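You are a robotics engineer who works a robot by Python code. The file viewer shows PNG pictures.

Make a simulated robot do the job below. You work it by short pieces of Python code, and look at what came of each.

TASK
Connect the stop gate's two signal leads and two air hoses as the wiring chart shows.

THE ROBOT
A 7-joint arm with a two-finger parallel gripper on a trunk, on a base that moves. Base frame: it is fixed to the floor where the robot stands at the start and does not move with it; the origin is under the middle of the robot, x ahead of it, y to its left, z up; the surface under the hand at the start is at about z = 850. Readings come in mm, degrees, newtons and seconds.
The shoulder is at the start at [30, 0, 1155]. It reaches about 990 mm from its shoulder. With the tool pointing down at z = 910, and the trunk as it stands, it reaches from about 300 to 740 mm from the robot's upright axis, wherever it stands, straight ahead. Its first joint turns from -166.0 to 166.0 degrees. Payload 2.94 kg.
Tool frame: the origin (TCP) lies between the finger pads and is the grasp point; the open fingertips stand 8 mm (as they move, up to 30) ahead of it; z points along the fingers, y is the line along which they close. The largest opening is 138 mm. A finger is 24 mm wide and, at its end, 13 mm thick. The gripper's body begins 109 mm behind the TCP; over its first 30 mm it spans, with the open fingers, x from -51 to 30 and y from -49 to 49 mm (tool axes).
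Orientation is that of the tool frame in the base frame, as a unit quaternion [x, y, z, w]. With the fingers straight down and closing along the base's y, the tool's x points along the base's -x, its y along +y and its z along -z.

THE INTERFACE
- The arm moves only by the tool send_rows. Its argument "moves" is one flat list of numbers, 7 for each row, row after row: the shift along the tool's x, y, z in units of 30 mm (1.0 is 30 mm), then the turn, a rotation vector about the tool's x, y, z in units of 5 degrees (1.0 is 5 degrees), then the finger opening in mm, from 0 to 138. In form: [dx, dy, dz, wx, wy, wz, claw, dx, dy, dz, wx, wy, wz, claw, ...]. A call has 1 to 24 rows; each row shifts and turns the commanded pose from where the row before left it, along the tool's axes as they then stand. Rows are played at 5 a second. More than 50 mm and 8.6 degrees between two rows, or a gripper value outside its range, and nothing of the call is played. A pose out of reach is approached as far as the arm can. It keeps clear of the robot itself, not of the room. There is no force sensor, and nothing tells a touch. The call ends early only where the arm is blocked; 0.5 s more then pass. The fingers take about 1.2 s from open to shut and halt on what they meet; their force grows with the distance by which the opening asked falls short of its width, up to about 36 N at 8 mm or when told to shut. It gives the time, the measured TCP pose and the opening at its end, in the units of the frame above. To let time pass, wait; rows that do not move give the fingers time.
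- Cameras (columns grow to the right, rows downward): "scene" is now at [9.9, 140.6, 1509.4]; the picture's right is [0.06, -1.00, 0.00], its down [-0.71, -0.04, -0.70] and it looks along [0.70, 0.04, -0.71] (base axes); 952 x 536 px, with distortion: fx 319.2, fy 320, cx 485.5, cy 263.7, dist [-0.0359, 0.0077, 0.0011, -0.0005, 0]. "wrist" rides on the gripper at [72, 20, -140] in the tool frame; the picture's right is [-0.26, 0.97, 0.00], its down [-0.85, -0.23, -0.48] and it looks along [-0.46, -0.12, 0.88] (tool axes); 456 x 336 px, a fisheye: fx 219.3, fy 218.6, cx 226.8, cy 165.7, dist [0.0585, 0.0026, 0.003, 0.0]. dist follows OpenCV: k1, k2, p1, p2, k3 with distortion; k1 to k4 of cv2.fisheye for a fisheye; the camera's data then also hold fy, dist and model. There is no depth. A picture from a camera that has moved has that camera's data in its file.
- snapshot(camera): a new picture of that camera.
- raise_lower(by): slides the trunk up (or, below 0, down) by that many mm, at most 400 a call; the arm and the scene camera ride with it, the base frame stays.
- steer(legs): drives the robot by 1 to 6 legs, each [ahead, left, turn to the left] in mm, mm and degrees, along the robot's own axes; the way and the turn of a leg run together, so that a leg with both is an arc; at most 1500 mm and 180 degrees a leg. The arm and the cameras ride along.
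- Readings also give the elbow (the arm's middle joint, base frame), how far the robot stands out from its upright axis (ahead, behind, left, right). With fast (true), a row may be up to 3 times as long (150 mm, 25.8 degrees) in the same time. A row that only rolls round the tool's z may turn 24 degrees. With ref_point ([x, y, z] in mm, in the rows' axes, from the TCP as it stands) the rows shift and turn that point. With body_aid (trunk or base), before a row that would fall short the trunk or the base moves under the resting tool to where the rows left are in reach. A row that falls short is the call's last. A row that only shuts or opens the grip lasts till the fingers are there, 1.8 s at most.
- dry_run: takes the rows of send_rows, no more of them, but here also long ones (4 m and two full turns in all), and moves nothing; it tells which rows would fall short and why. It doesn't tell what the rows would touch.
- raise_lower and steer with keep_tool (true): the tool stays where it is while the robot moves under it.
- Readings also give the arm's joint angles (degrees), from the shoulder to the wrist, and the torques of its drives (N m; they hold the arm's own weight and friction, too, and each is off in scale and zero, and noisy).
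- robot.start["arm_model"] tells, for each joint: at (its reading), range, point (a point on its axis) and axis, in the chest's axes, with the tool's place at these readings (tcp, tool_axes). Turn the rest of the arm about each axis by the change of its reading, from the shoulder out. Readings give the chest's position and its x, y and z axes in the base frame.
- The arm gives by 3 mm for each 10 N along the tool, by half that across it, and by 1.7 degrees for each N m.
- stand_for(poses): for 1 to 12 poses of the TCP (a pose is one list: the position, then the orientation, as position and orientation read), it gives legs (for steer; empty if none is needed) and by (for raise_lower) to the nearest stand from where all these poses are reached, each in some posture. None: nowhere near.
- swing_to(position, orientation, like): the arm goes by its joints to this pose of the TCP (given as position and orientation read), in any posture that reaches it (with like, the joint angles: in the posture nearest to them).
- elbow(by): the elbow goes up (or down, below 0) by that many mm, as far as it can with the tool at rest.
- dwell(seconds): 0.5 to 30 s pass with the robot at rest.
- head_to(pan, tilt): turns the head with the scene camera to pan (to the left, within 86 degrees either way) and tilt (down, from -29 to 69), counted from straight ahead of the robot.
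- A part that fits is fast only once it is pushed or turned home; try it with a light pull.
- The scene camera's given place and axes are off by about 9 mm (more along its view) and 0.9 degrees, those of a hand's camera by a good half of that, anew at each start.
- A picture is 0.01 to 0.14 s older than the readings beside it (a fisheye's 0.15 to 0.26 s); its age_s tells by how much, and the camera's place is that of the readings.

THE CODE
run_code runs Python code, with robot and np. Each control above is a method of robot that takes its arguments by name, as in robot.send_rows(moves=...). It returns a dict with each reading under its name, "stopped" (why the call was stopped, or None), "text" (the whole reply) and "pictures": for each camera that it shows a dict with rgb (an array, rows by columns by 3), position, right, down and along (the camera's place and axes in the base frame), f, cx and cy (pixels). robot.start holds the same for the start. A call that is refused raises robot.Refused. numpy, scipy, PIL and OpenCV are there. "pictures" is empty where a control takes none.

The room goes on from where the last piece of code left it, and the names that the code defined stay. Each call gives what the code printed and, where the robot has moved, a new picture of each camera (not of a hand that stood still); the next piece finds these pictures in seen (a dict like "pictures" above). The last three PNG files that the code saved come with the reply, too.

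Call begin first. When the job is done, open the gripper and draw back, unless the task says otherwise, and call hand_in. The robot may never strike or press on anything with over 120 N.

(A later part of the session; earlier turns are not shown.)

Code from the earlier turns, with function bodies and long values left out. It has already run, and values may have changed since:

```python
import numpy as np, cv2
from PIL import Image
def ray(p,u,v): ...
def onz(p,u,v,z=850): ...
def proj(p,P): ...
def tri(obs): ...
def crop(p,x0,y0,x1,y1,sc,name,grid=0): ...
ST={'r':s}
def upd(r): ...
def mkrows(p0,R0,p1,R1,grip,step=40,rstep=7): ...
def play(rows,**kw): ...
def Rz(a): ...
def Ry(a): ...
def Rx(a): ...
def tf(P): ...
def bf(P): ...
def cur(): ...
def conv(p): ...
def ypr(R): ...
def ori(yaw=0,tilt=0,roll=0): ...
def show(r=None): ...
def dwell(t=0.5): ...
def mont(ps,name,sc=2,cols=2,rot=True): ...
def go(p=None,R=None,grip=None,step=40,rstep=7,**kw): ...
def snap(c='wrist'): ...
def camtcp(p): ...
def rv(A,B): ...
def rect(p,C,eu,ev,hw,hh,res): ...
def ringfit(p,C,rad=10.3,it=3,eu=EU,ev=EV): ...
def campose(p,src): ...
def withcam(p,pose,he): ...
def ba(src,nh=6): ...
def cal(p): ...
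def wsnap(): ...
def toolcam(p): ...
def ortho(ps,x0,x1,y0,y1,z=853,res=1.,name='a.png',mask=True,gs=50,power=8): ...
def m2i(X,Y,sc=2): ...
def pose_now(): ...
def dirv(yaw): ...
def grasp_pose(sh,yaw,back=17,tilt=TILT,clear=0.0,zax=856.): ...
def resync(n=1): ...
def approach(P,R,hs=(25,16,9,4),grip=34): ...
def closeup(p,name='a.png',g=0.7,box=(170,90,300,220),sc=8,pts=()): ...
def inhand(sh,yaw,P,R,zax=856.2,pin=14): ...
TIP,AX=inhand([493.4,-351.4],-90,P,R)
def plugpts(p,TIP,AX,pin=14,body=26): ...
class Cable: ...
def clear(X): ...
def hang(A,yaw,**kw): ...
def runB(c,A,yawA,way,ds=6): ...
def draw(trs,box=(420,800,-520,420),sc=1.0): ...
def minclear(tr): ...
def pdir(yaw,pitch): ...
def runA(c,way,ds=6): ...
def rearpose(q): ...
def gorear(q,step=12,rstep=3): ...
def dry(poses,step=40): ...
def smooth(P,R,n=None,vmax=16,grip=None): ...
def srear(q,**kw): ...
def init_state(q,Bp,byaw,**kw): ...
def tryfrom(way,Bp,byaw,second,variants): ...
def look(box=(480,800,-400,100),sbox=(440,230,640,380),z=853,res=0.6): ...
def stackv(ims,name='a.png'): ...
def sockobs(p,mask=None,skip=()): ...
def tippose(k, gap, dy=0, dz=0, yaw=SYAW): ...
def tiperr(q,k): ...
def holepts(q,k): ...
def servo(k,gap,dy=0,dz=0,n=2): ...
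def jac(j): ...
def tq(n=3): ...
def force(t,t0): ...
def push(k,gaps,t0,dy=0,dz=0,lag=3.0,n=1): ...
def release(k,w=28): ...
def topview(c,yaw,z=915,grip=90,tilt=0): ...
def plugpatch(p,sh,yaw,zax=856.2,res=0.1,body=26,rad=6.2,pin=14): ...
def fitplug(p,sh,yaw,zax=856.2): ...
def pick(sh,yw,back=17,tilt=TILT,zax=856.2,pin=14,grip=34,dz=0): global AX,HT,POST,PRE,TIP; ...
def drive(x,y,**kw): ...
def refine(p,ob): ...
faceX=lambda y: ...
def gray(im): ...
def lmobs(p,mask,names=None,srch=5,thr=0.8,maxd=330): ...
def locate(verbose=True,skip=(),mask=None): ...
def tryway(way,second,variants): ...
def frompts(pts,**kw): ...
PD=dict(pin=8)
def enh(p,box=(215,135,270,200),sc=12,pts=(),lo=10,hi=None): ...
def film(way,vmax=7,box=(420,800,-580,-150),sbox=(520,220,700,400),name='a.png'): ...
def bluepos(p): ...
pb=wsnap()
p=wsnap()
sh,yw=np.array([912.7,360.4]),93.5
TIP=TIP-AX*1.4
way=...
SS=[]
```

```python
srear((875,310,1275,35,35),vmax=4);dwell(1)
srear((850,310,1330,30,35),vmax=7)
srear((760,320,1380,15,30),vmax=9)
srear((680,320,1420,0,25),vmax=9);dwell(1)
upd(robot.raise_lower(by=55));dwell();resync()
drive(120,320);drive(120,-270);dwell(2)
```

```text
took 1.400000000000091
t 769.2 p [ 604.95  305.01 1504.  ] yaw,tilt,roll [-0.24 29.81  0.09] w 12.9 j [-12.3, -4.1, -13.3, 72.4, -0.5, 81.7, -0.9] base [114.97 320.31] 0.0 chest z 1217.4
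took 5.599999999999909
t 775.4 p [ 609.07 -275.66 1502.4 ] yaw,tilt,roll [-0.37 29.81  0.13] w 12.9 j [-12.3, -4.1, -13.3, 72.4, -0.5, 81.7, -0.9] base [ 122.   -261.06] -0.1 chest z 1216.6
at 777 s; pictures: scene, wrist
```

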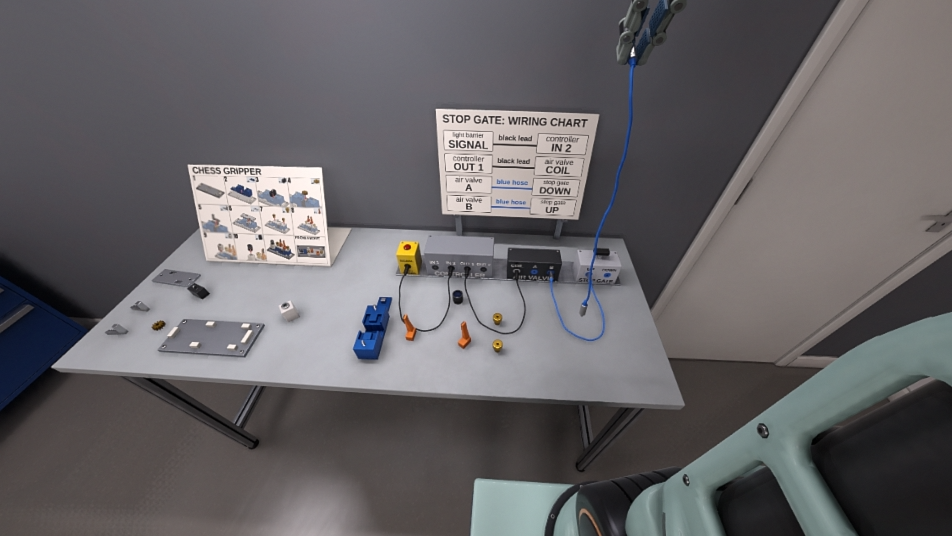

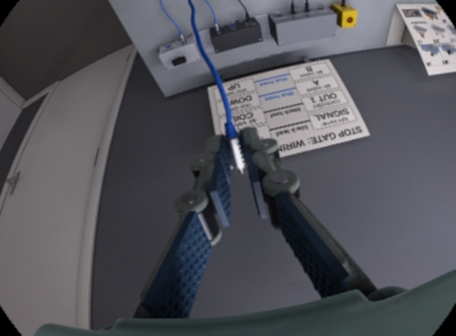

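```python
srear((620,-465,1330,45,10),vmax=10);dwell(3)
film([(620,-465,1272,45,0),(620,-465,1252,45,0),(645,-390,1251,45,0),(655,-355,1225,40,0)],vmax=5)
```

```text
at 804 s; pictures: scene, wrist, a.png
```

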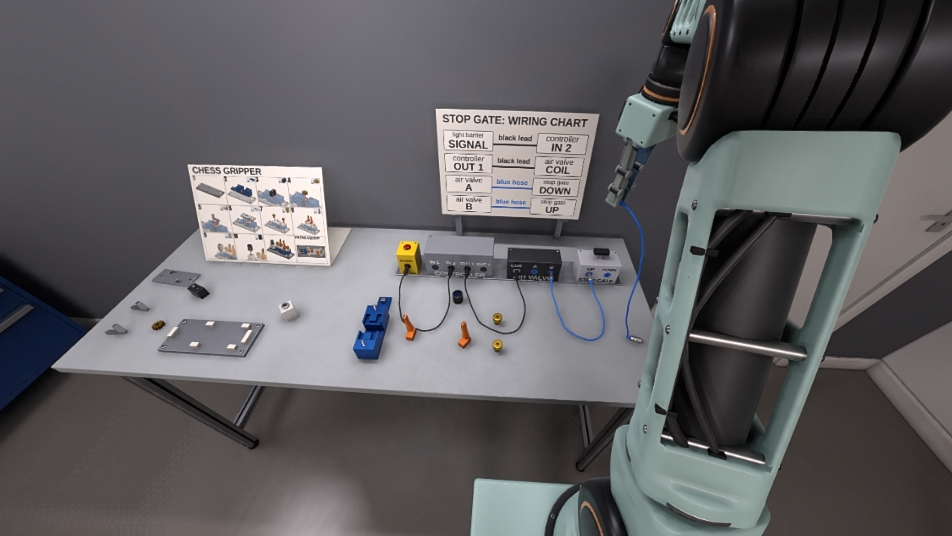

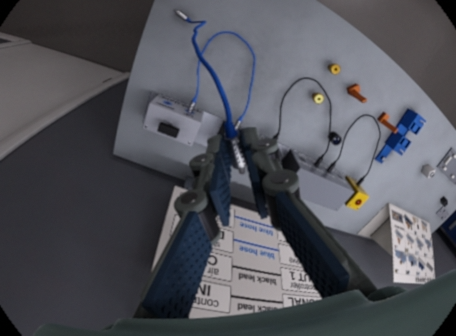

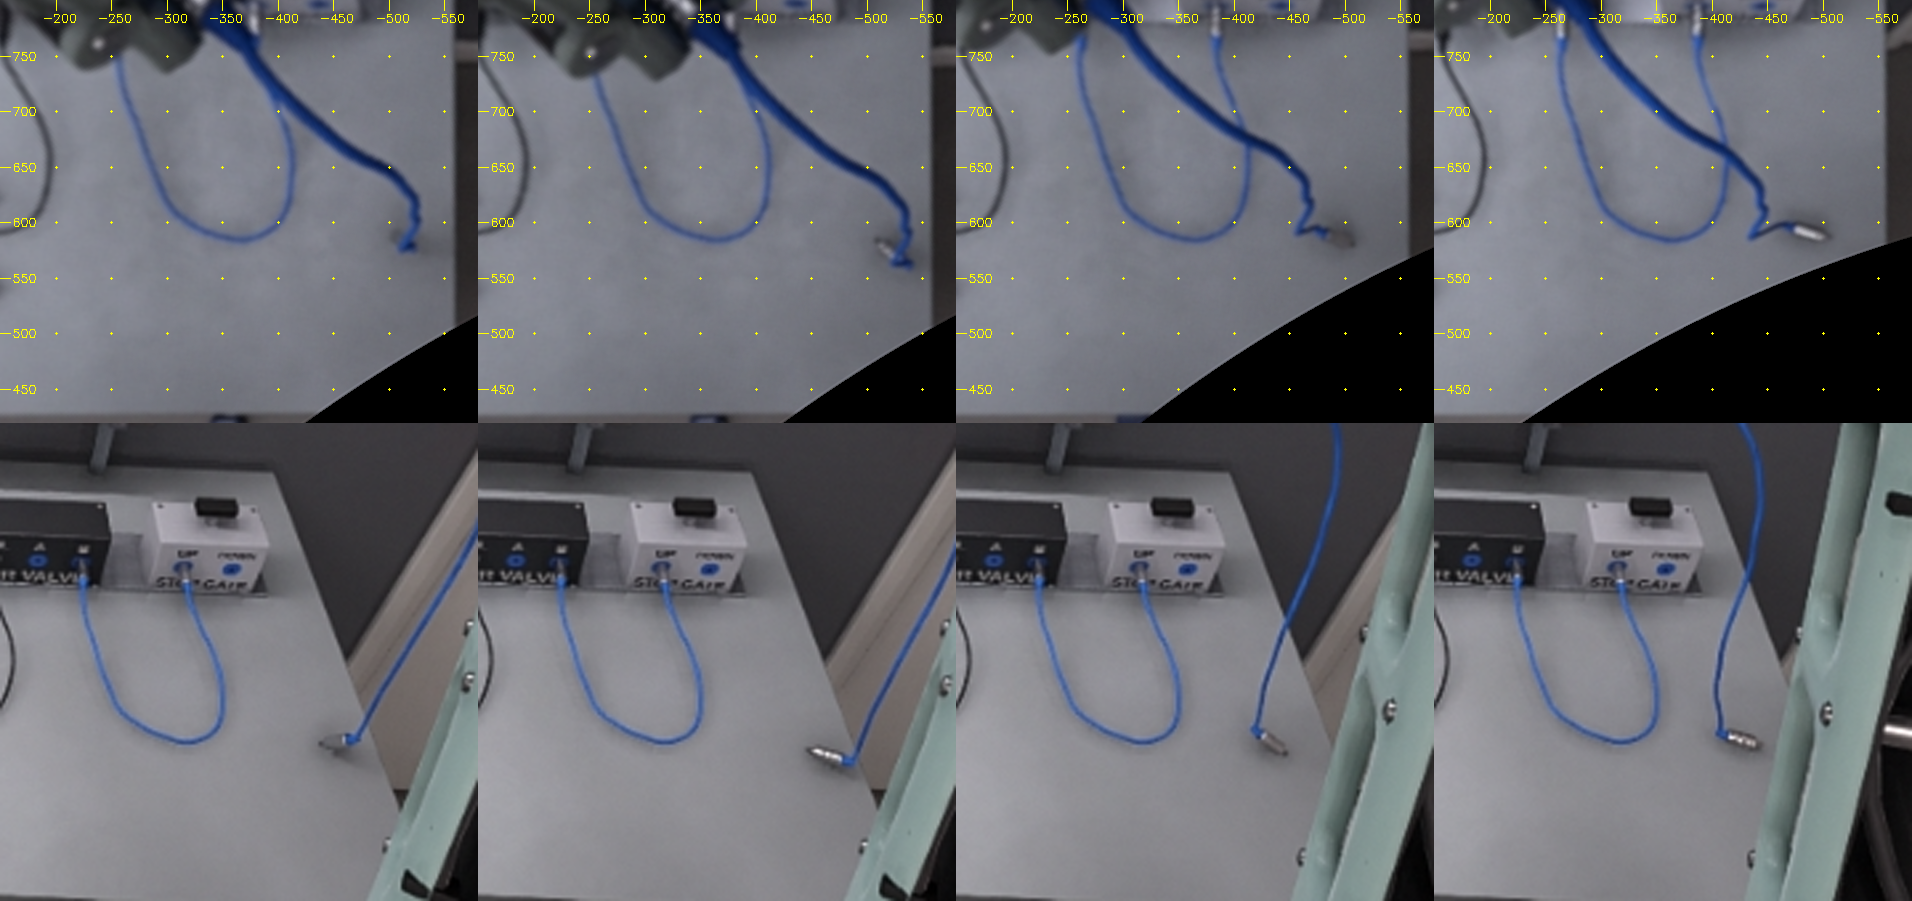

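```python
film([(670,-295,1150,30,0),(685,-250,1070,20,0),(705,-230,980,8,0),(720,-225,925,0,0)],vmax=7)
```

```text
at 822 s; pictures: scene, wrist, a.png
```

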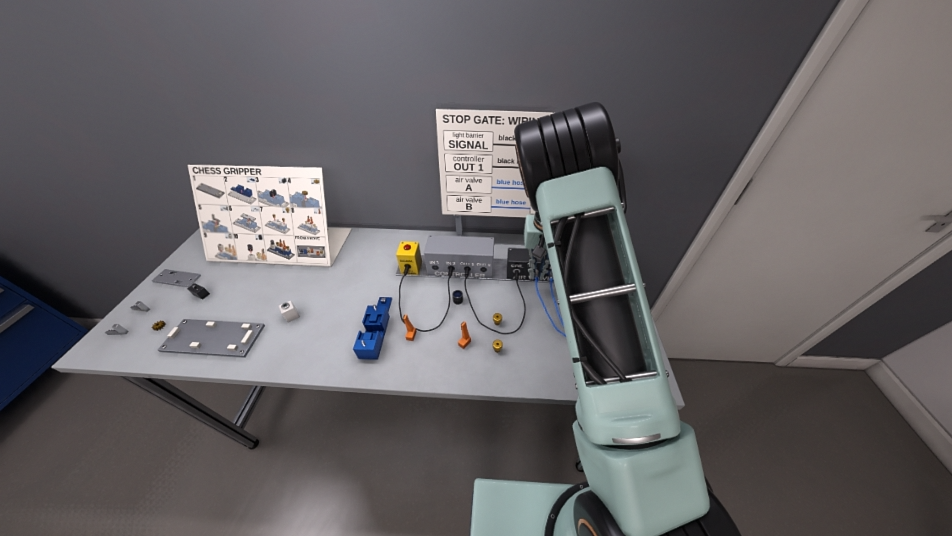

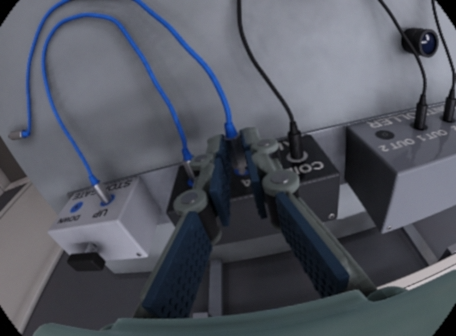

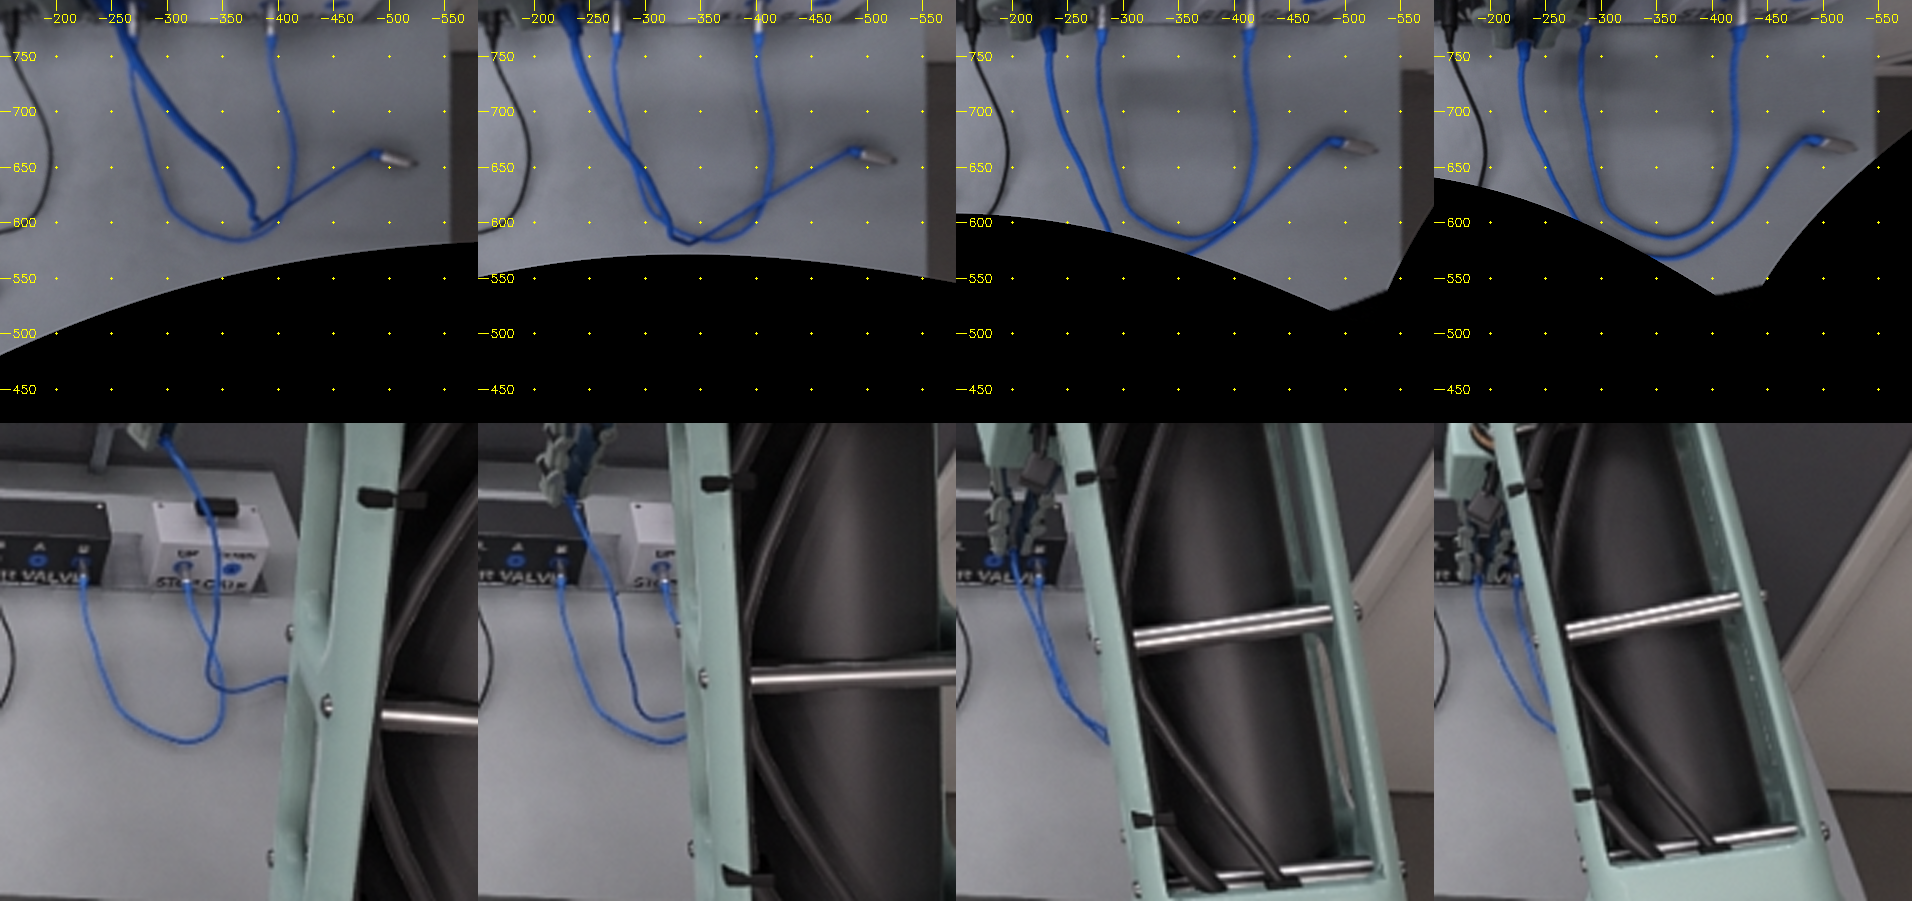

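```python
smooth(*tippose('A',9),vmax=5);dwell()
q1=servo('A',3)
ST['cmd']=q1['pose'];go(*tippose('A',2.5,0,.3));T0=tq()
q=push('A',[1,-1,-3,-5,-6.5],T0,dz=.3,lag=4)
Image.fromarray(np.hstack([enh(x,box=(210,115,270,200),sc=10,pts=plugpts(x,TIP,AX,**PD)+holepts(x,'A')) for x in (q1,q)])).save('b.png')
```

```text
locate ['OUT2', 'DOWN', 'lOUT2', 'lUP', 'lDOWN', 'n4', 'n5', 'g1'] corr [-0.07 -0.36 -0.52 -0.11 -0.04  0.07] rms 0.13
tip err [-2.97  0.28 -0.11] [ 0.55  4.98 -0.17] [0.1, -22.0, -3.11, -6.54, 0.02, -0.12, -0.11]
cmd -1 tip [-1.3  -0.7  -0.16] ypr [0.03 5.04 0.35] F [-0.2 -0.1  0.7] w 12.9
cmd 1 tip [-0.13  0.15 -0.1 ] ypr [0.12 4.88 0.45] F [ 1.7 -2.1  0.2] w 12.9
cmd 3 tip [ 1.29  0.17 -0.11] ypr [0.13 4.83 0.45] F [ 3.7 -2.1 -0.5] w 12.9
cmd 5 tip [ 1.94  0.12 -0.09] ypr [0.14 4.72 0.47] F [ 5.5 -2.2 -1.2] w 12.9
cmd 6.5 tip [ 2.9   0.21 -0.11] ypr [0.11 4.65 0.44] F [ 6.7 -2.2 -1.5] w 12.9
at 833 s; pictures: scene, wrist, a.png, b.png
```

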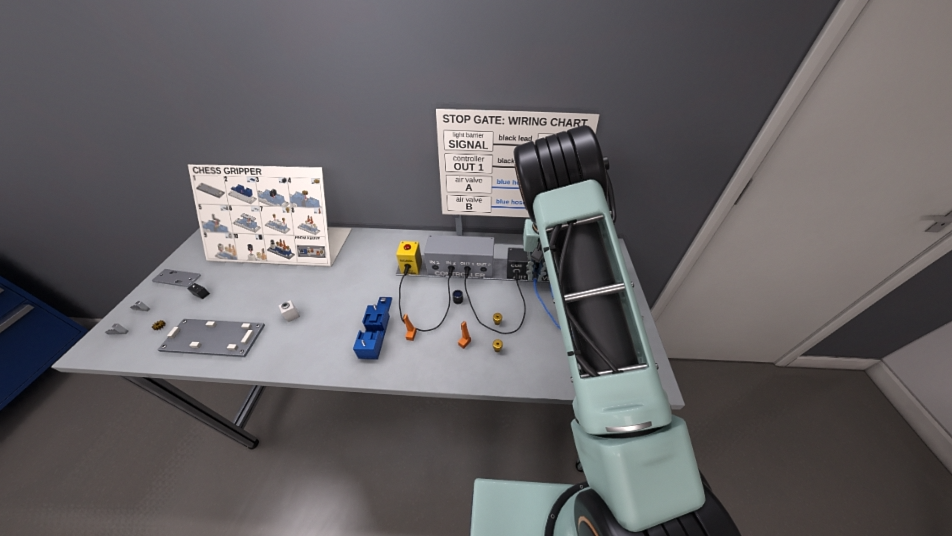

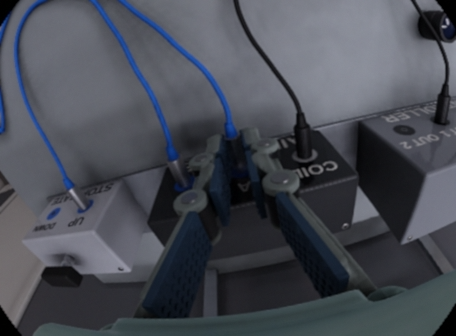

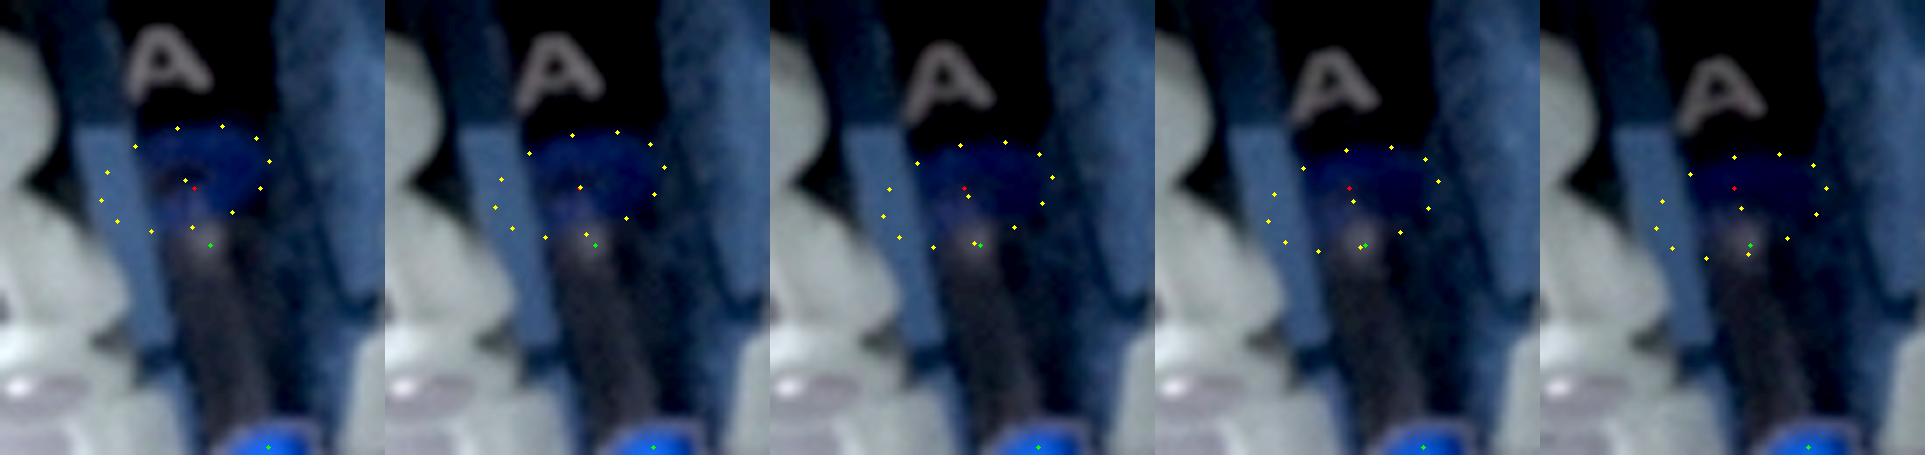

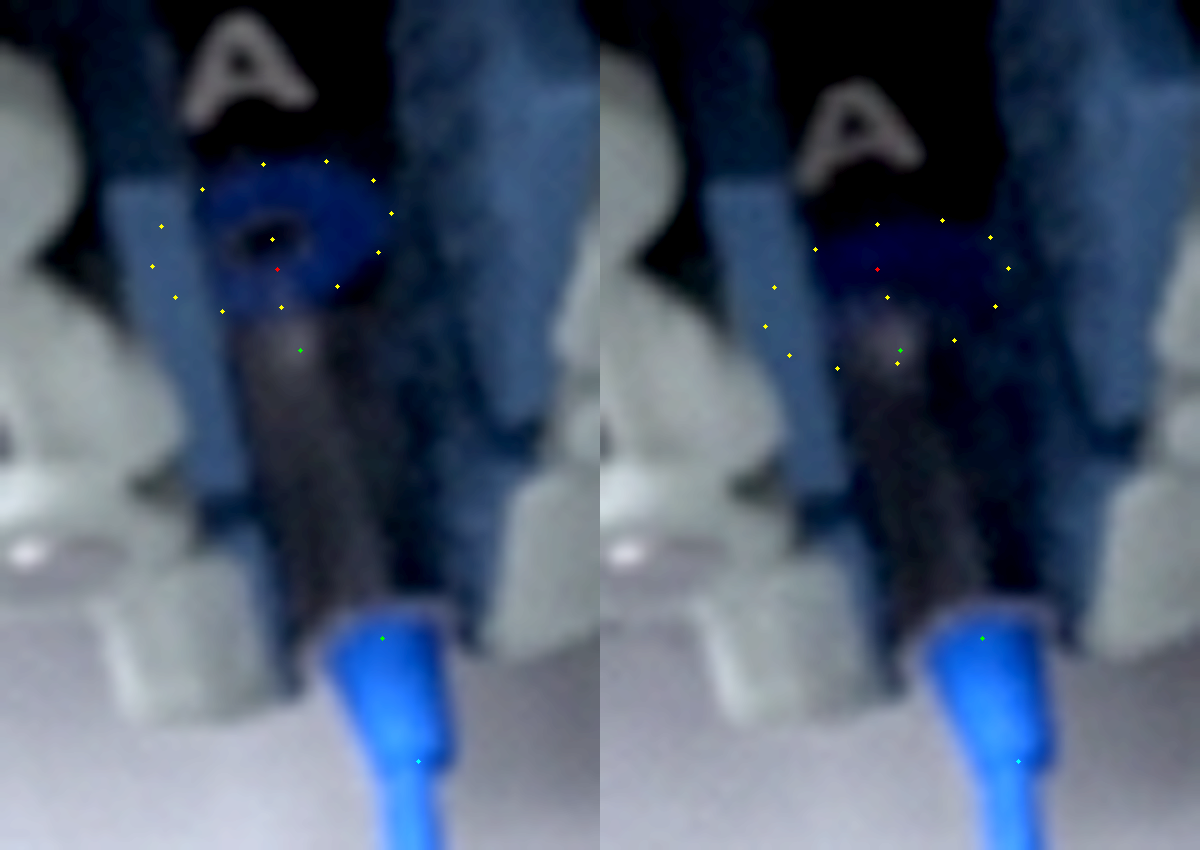

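```python
q=push('A',[-8.5,-10.5,-12.5,-14,-15.5],T0,dy=.5,dz=.2,lag=7.5,n=1)
e=round(tiperr(q,'A')[0][0],1)
if e>7.4: q=push('A',[-e-.7,-e+2.0,-e-4,-e-.5],T0,dy=.5,dz=.2,lag=9,n=1)
```

```text
cmd 8.5 tip [ 3.78  0.25 -0.13] ypr [0.01 4.5  0.33] F [ 9.5 -0.3 -1.4] w 12.9
cmd 10.5 tip [ 4.33  0.21 -0.14] ypr [0.01 4.28 0.35] F [11.2 -0.5 -1.9] w 12.9
cmd 12.5 tip [ 7.23  0.2  -0.1 ] ypr [0.   4.42 0.35] F [ 9.3 -0.5 -0.9] w 12.9
cmd 14 tip [ 8.69  0.19 -0.14] ypr [0.02 4.41 0.35] F [ 9.5 -0.7 -1.1] w 12.9
cmd 15.5 tip [ 8.7   0.17 -0.14] ypr [0.05 4.26 0.35] F [12.8 -0.4 -1.5] w 12.9
cmd 9.399999999999999 tip [ 8.72  0.08 -0.07] ypr [0.08 4.94 0.42] F [ 3.3 -0.9 -1.8] w 12.9
cmd 6.699999999999999 tip [ 8.69  0.17 -0.05] ypr [0.06 5.27 0.38] F [-4.1 -1.   0.8] w 12.9
cmd 12.7 tip [ 8.7   0.18 -0.12] ypr [0.03 4.58 0.36] F [ 7.2 -0.2 -2.9] w 12.9
cmd 9.2 tip [ 8.71  0.22 -0.13] ypr [-0.01  4.96  0.28] F [ 2.4  1.  -1.7] w 12.9
at 843 s; pictures: scene, wrist, a.png
```

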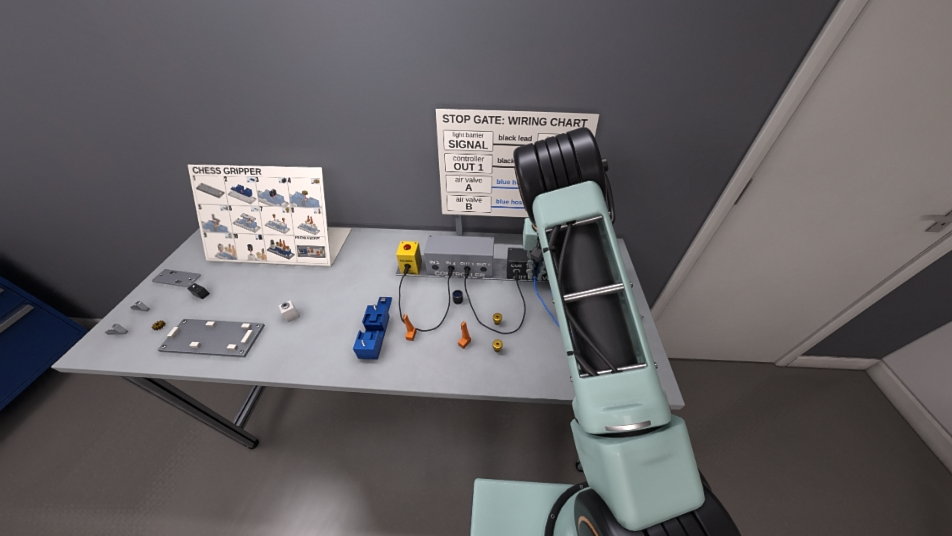

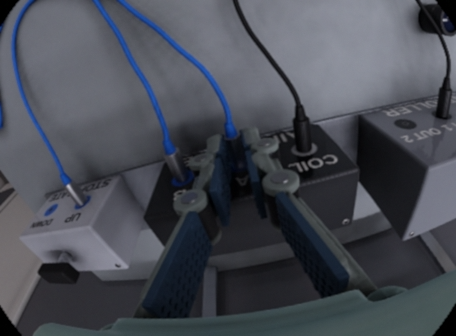

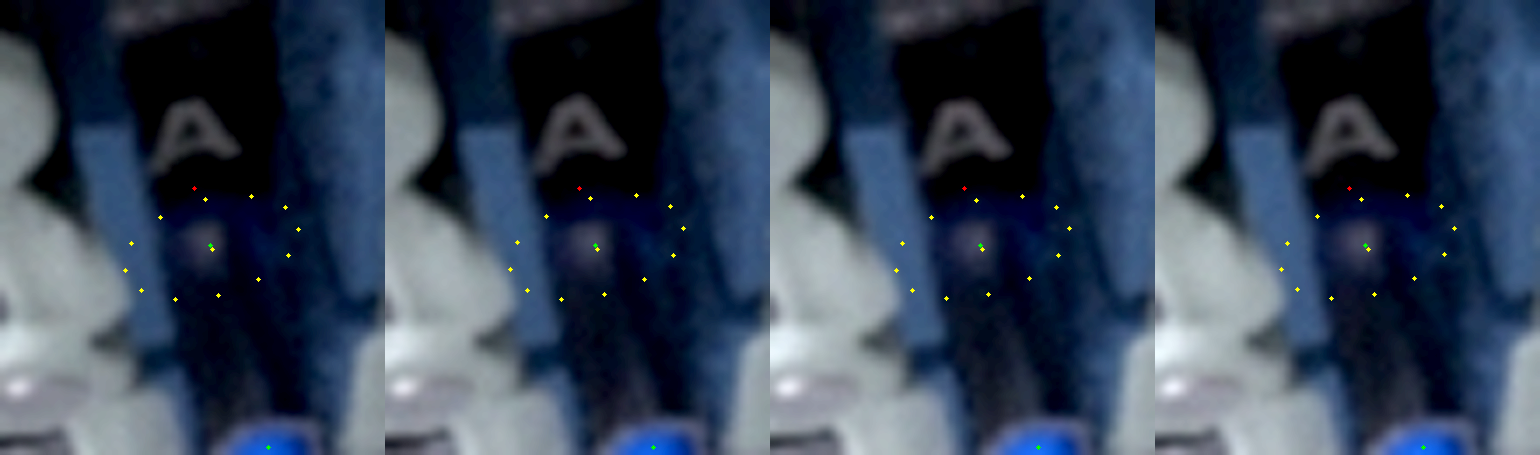

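```python
release('A',24)
go([690,-440,1010],ori(-40,0),grip=60);dwell();pa=wsnap();show()
ortho([pa],540,800,-580,-260,z=856.4,res=0.3,gs=20,name='b.png',mask=False)
```

```text
t 849.1 p [ 690.3  -441.69 1007.8 ] yaw,tilt,roll [-40.21  -0.17   0.19] w 59.9 j [-4.8, 47.7, -36.5, 84.2, 31.3, 58.6, 0.8] base [ 121.98 -261.16] -0.1 chest z 1215.1
at 849 s; pictures: scene, wrist, b.png
```

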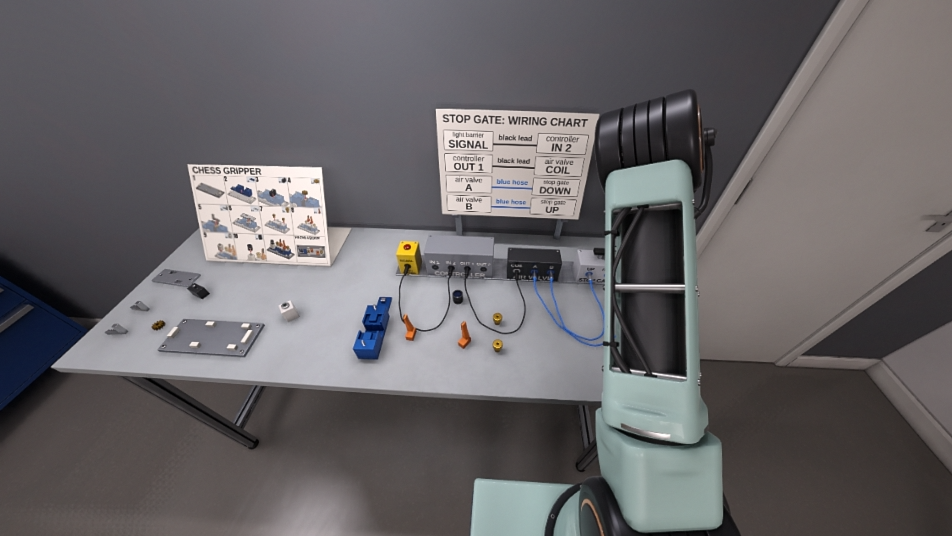

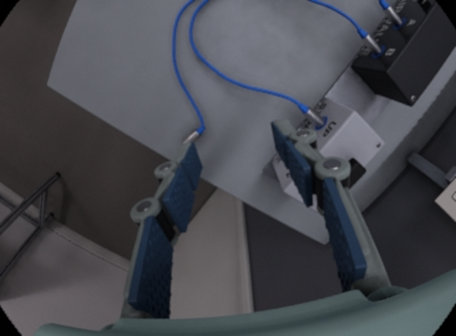

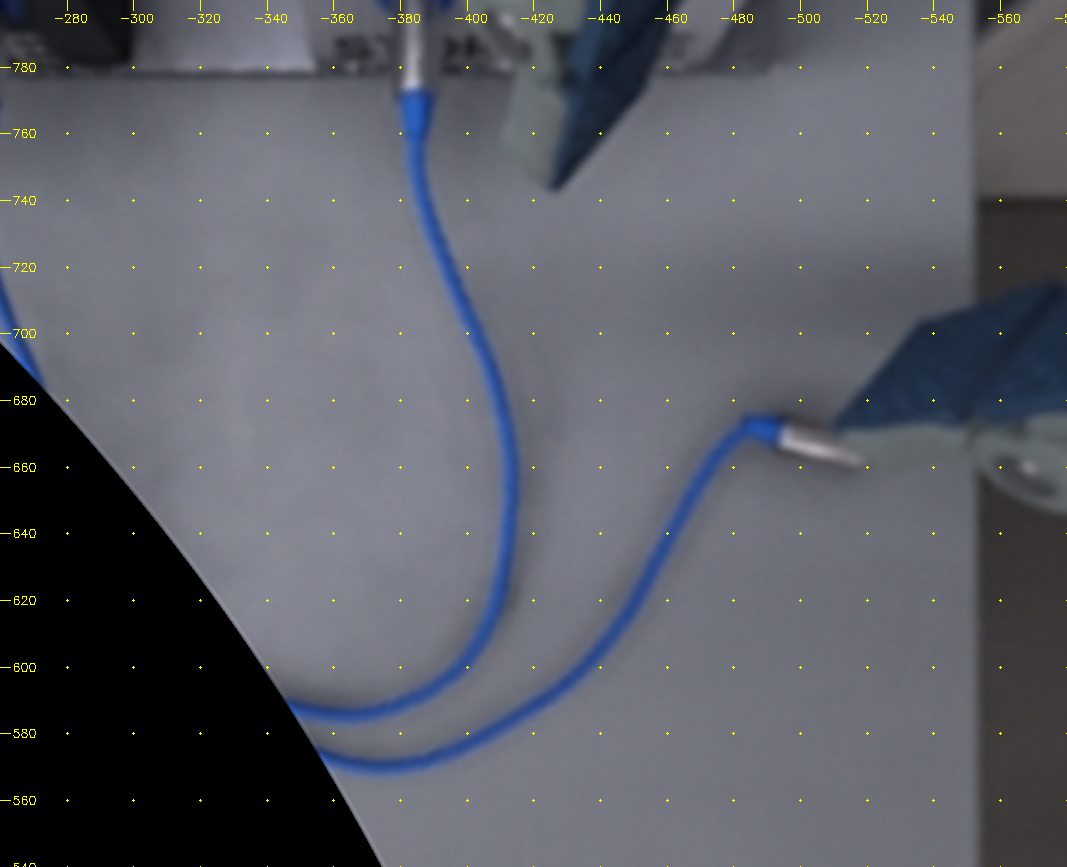

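```python
go([650,-550,990],ori(-103,0),grip=50)
p=topview([667,-506],-103,z=920,grip=50);show()
Image.fromarray(plugpatch(p,[664,-519],-103,pin=8,zax=856.4)).save('a.png')
```

```text
t 853.0 p [ 641.68 -566.3   918.7 ] yaw,tilt,roll [-103.28   -0.48   -0.33] w 49.5 j [5.3, 61.2, -43.4, 82.4, 47.1, 56.0, 42.0] base [ 121.98 -261.16] -0.1 chest z 1217.5
at 853 s; pictures: scene, wrist, a.png
```

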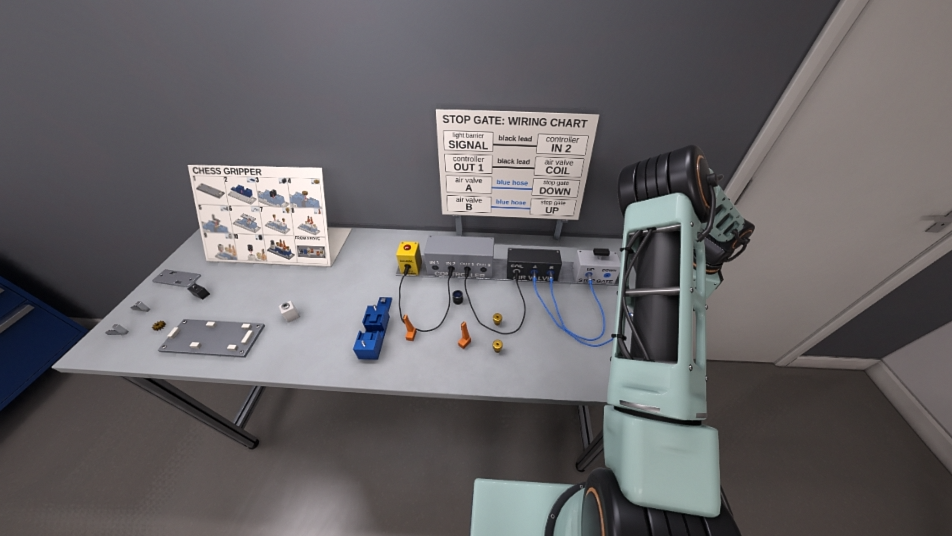

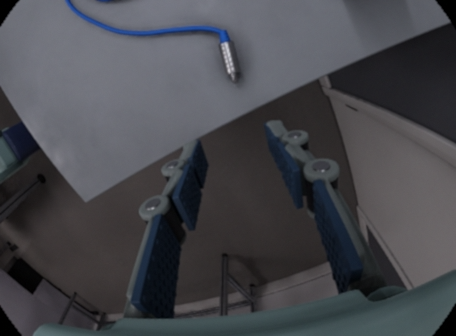

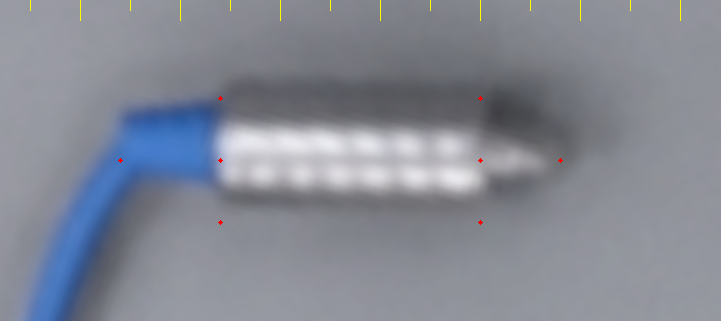

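```python
sh,yw=np.array([665.2,-519.9]),-103.8
pick(sh,yw,back=17.5,pin=8,grip=30,dz=0.3)
```

```text
offset [ 0.25  0.29 -1.19] [ 0.45  0.01 -0.12] sd [0.57 0.58 0.19]
F [ 0.  -0.3 -1. ]
F [-0.2 -0.  -2.7] [-0.29 -0.05  1.26]
t 863.7 p [ 669.33 -500.59  879.  ] yaw,tilt,roll [-103.85    4.86   -0.06] w 12.8 j [-5.6, 65.1, -44.5, 84.8, 48.2, 49.5, 51.2] base [ 121.98 -261.16] -0.1 chest z 1217.2
[-25.4   -0.45  24.75] [-1.    0.    0.09]
at 865 s; pictures: scene, wrist, a.png
```

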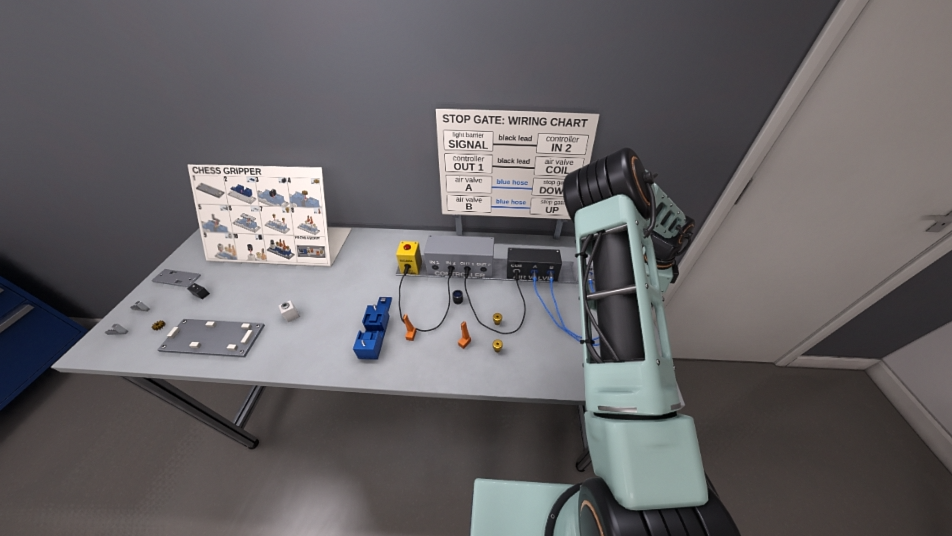

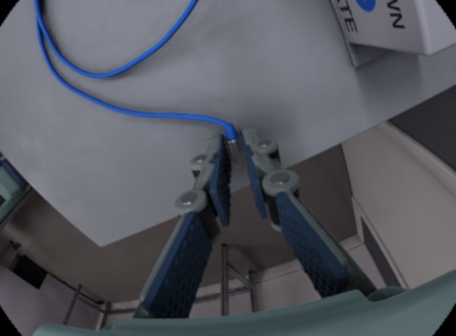

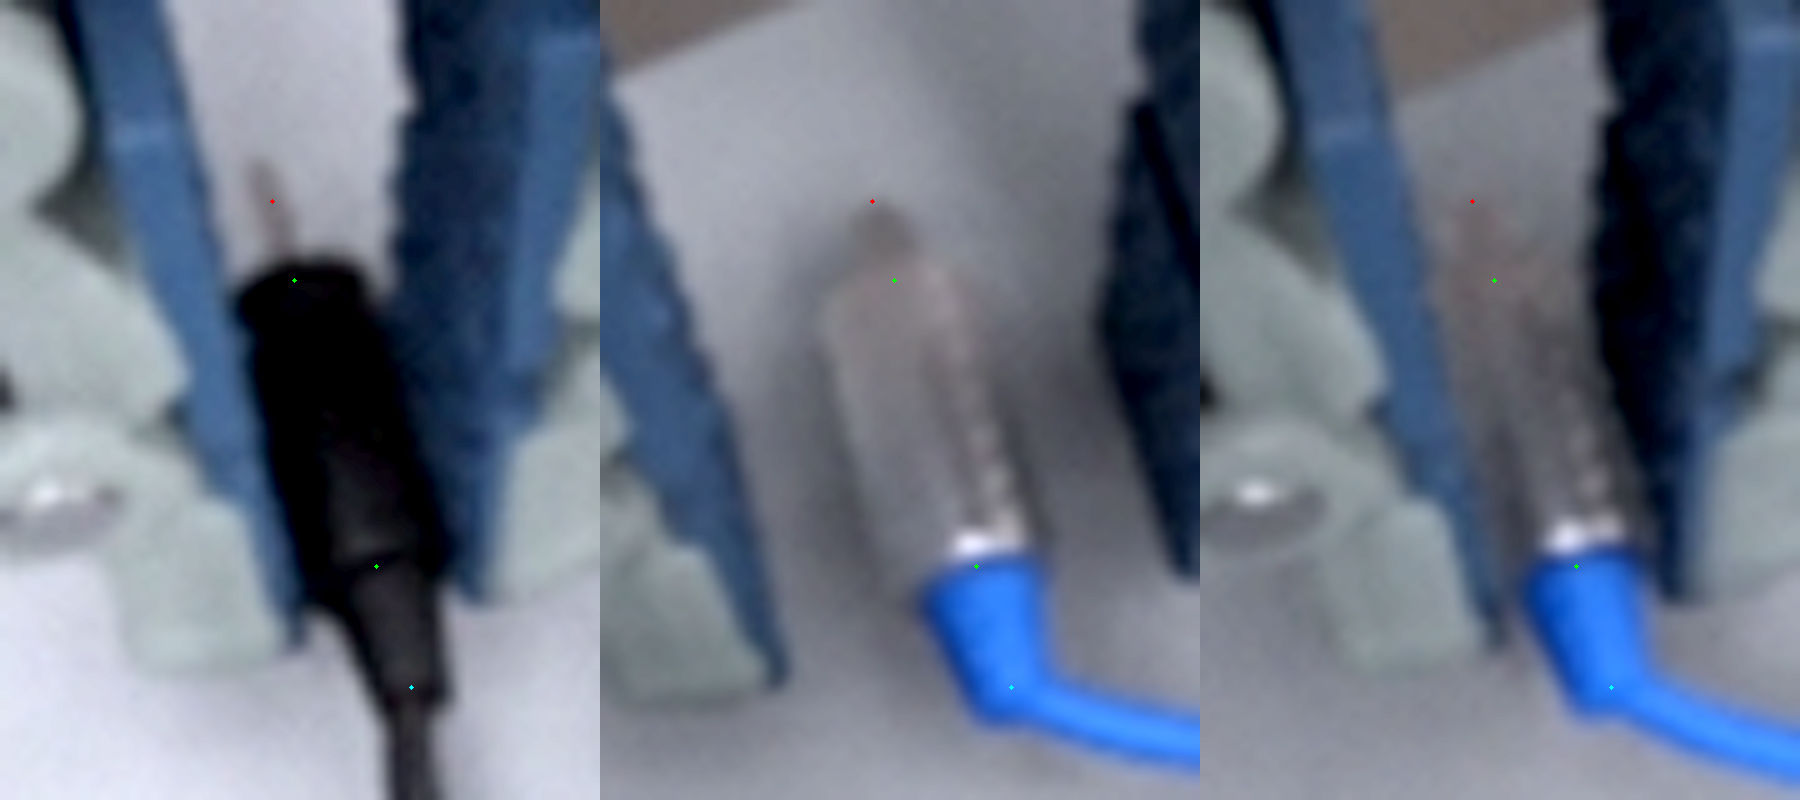

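```python
TIP=TIP-AX*0.8
srear((675,-470,960,-55,0),vmax=8);srear((715,-445,1040,0,0),vmax=8);srear((720,-442,905,0,0),vmax=8)
smooth(*tippose('DOWN',9),vmax=5);dwell()
q1=servo('DOWN',3)
ST['cmd']=q1['pose'];go(*tippose('DOWN',2.5,0,.2));T0=tq()
q=push('DOWN',[1,-1,-3,-5,-6.5],T0,dz=.2,lag=4)
Image.fromarray(np.hstack([enh(x,box=(210,115,270,200),sc=10,pts=plugpts(x,TIP,AX,**PD)+holepts(x,'DOWN')) for x in (q1,q)])).save('b.png')
```

```text
locate ['lB'] corr [-0.24 -0.29 -0.68 -0.05  0.01  0.01] rms 0.02
tip err [-2.7   0.35  0.3 ] [0.19 5.02 0.22] [-0.4, -22.49, -3.0, -6.81, 0.04, -0.14, -0.1]
cmd -1 tip [-0.64 -0.21  0.3 ] ypr [ 0.68  5.   -0.25] F [ 0.2 -0.1  1.8] w 12.8
cmd 1 tip [ 0.91 -0.52  0.16] ypr [ 0.71  4.78 -0.23] F [ 3.  -0.3  2.8] w 12.8
cmd 3 tip [2.25 0.01 0.13] ypr [ 0.69  4.71 -0.35] F [ 4.9 -0.6  2. ] w 12.8
cmd 5 tip [ 3.07  0.03 -0.14] ypr [ 0.72  4.62 -0.22] F [ 5.8 -0.6  1.6] w 12.8
cmd 6.5 tip [ 3.28 -0.21  0.04] ypr [ 0.66  4.57 -0.22] F [ 7.4 -1.  -0.1] w 12.8
at 889 s; pictures: scene, wrist, a.png, b.png
```

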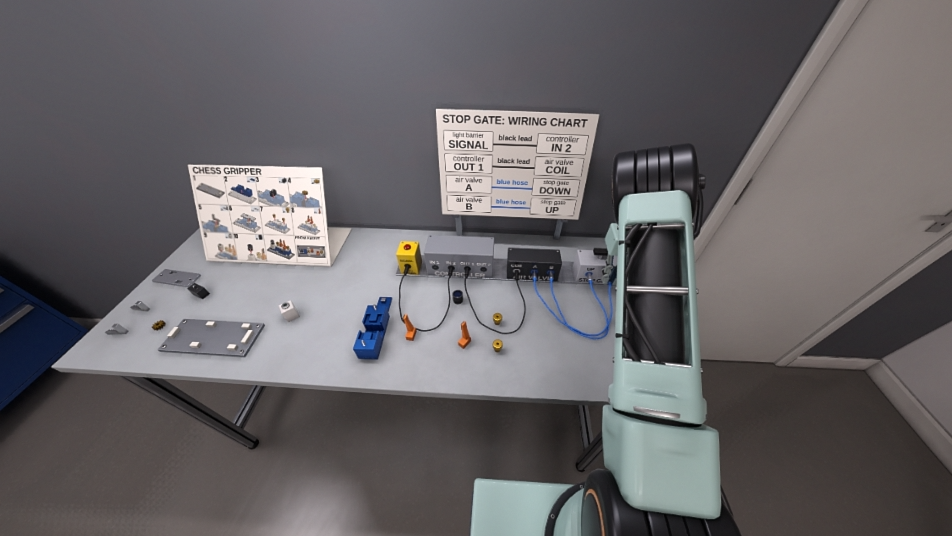

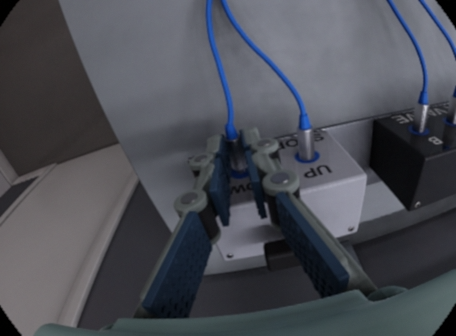

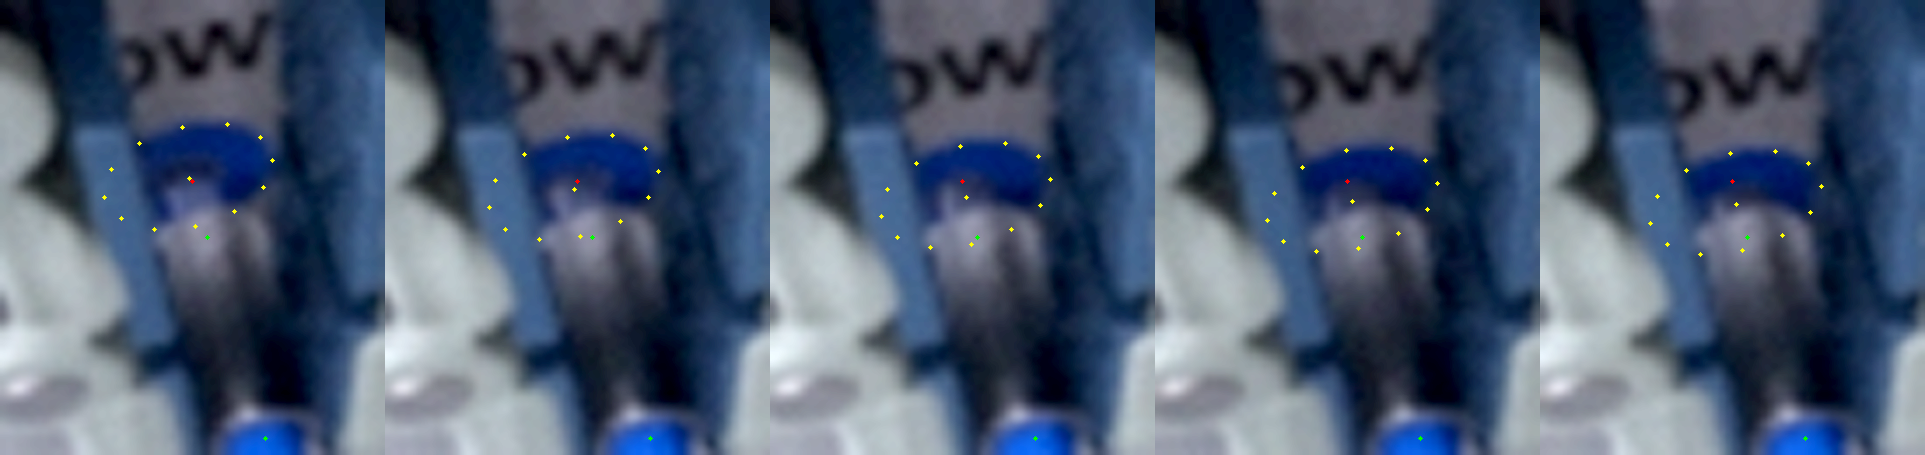

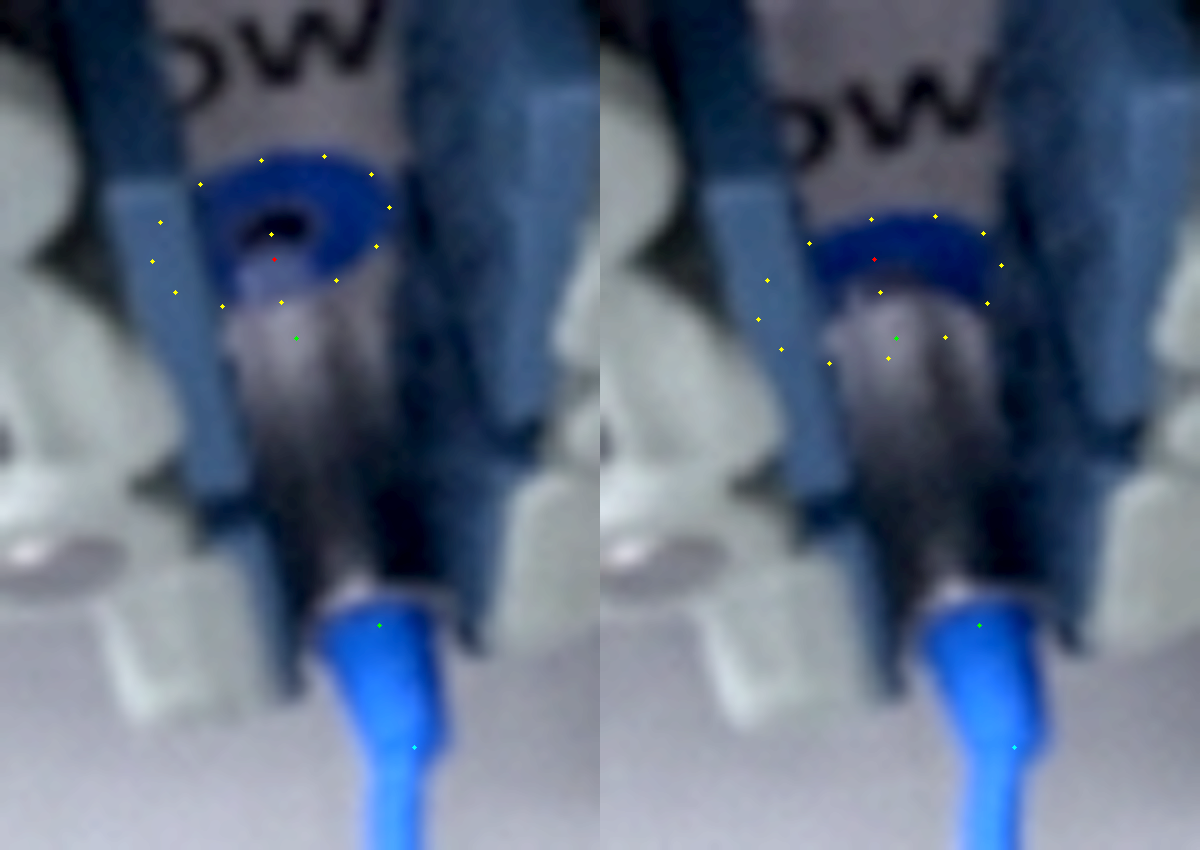

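```python
q=push('DOWN',[-8.5,-10.5,-12.5,-14,-15.5],T0,dz=0,lag=7.5,n=1)
e=round(tiperr(q,'DOWN')[0][0],1)
if e>7.4: q=push('DOWN',[-e-.5,-e+2.2,-e-4,-e-.3],T0,dz=0,lag=9,n=1)
```

```text
cmd 8.5 tip [ 3.85 -0.66  0.4 ] ypr [ 0.68  4.36 -0.23] F [10.3 -1.1 -0.8] w 12.8
cmd 10.5 tip [ 4.37 -0.79  0.28] ypr [ 0.7   4.25 -0.12] F [12.2 -1.3 -1.2] w 12.8
cmd 12.5 tip [ 8.3  -0.72  0.31] ypr [ 0.68  4.5  -0.2 ] F [ 9.1 -0.9  0.1] w 12.8
cmd 14 tip [ 8.63 -0.45  0.29] ypr [ 0.7   4.25 -0.23] F [12.9 -1.2 -0.5] w 12.8
cmd 15.5 tip [ 8.56 -0.54  0.34] ypr [ 0.67  4.14 -0.19] F [14.7 -1.3 -0.9] w 12.8
cmd 9.1 tip [ 8.55 -0.6   0.34] ypr [ 0.68  4.89 -0.26] F [ 0.6 -0.1  3.2] w 12.8
cmd 6.3999999999999995 tip [ 8.34 -0.95  0.68] ypr [ 0.66  5.32 -0.32] F [-3.1 -0.1  2. ] w 12.8
cmd 12.6 tip [ 8.76 -0.54  0.45] ypr [ 0.74  4.69 -0.26] F [ 5.4 -0.6 -0.7] w 12.8
cmd 8.9 tip [ 8.54 -0.36  0.09] ypr [ 0.63  4.98 -0.25] F [ 0.8 -0.1  0.5] w 12.8
at 899 s; pictures: scene, wrist, a.png
```

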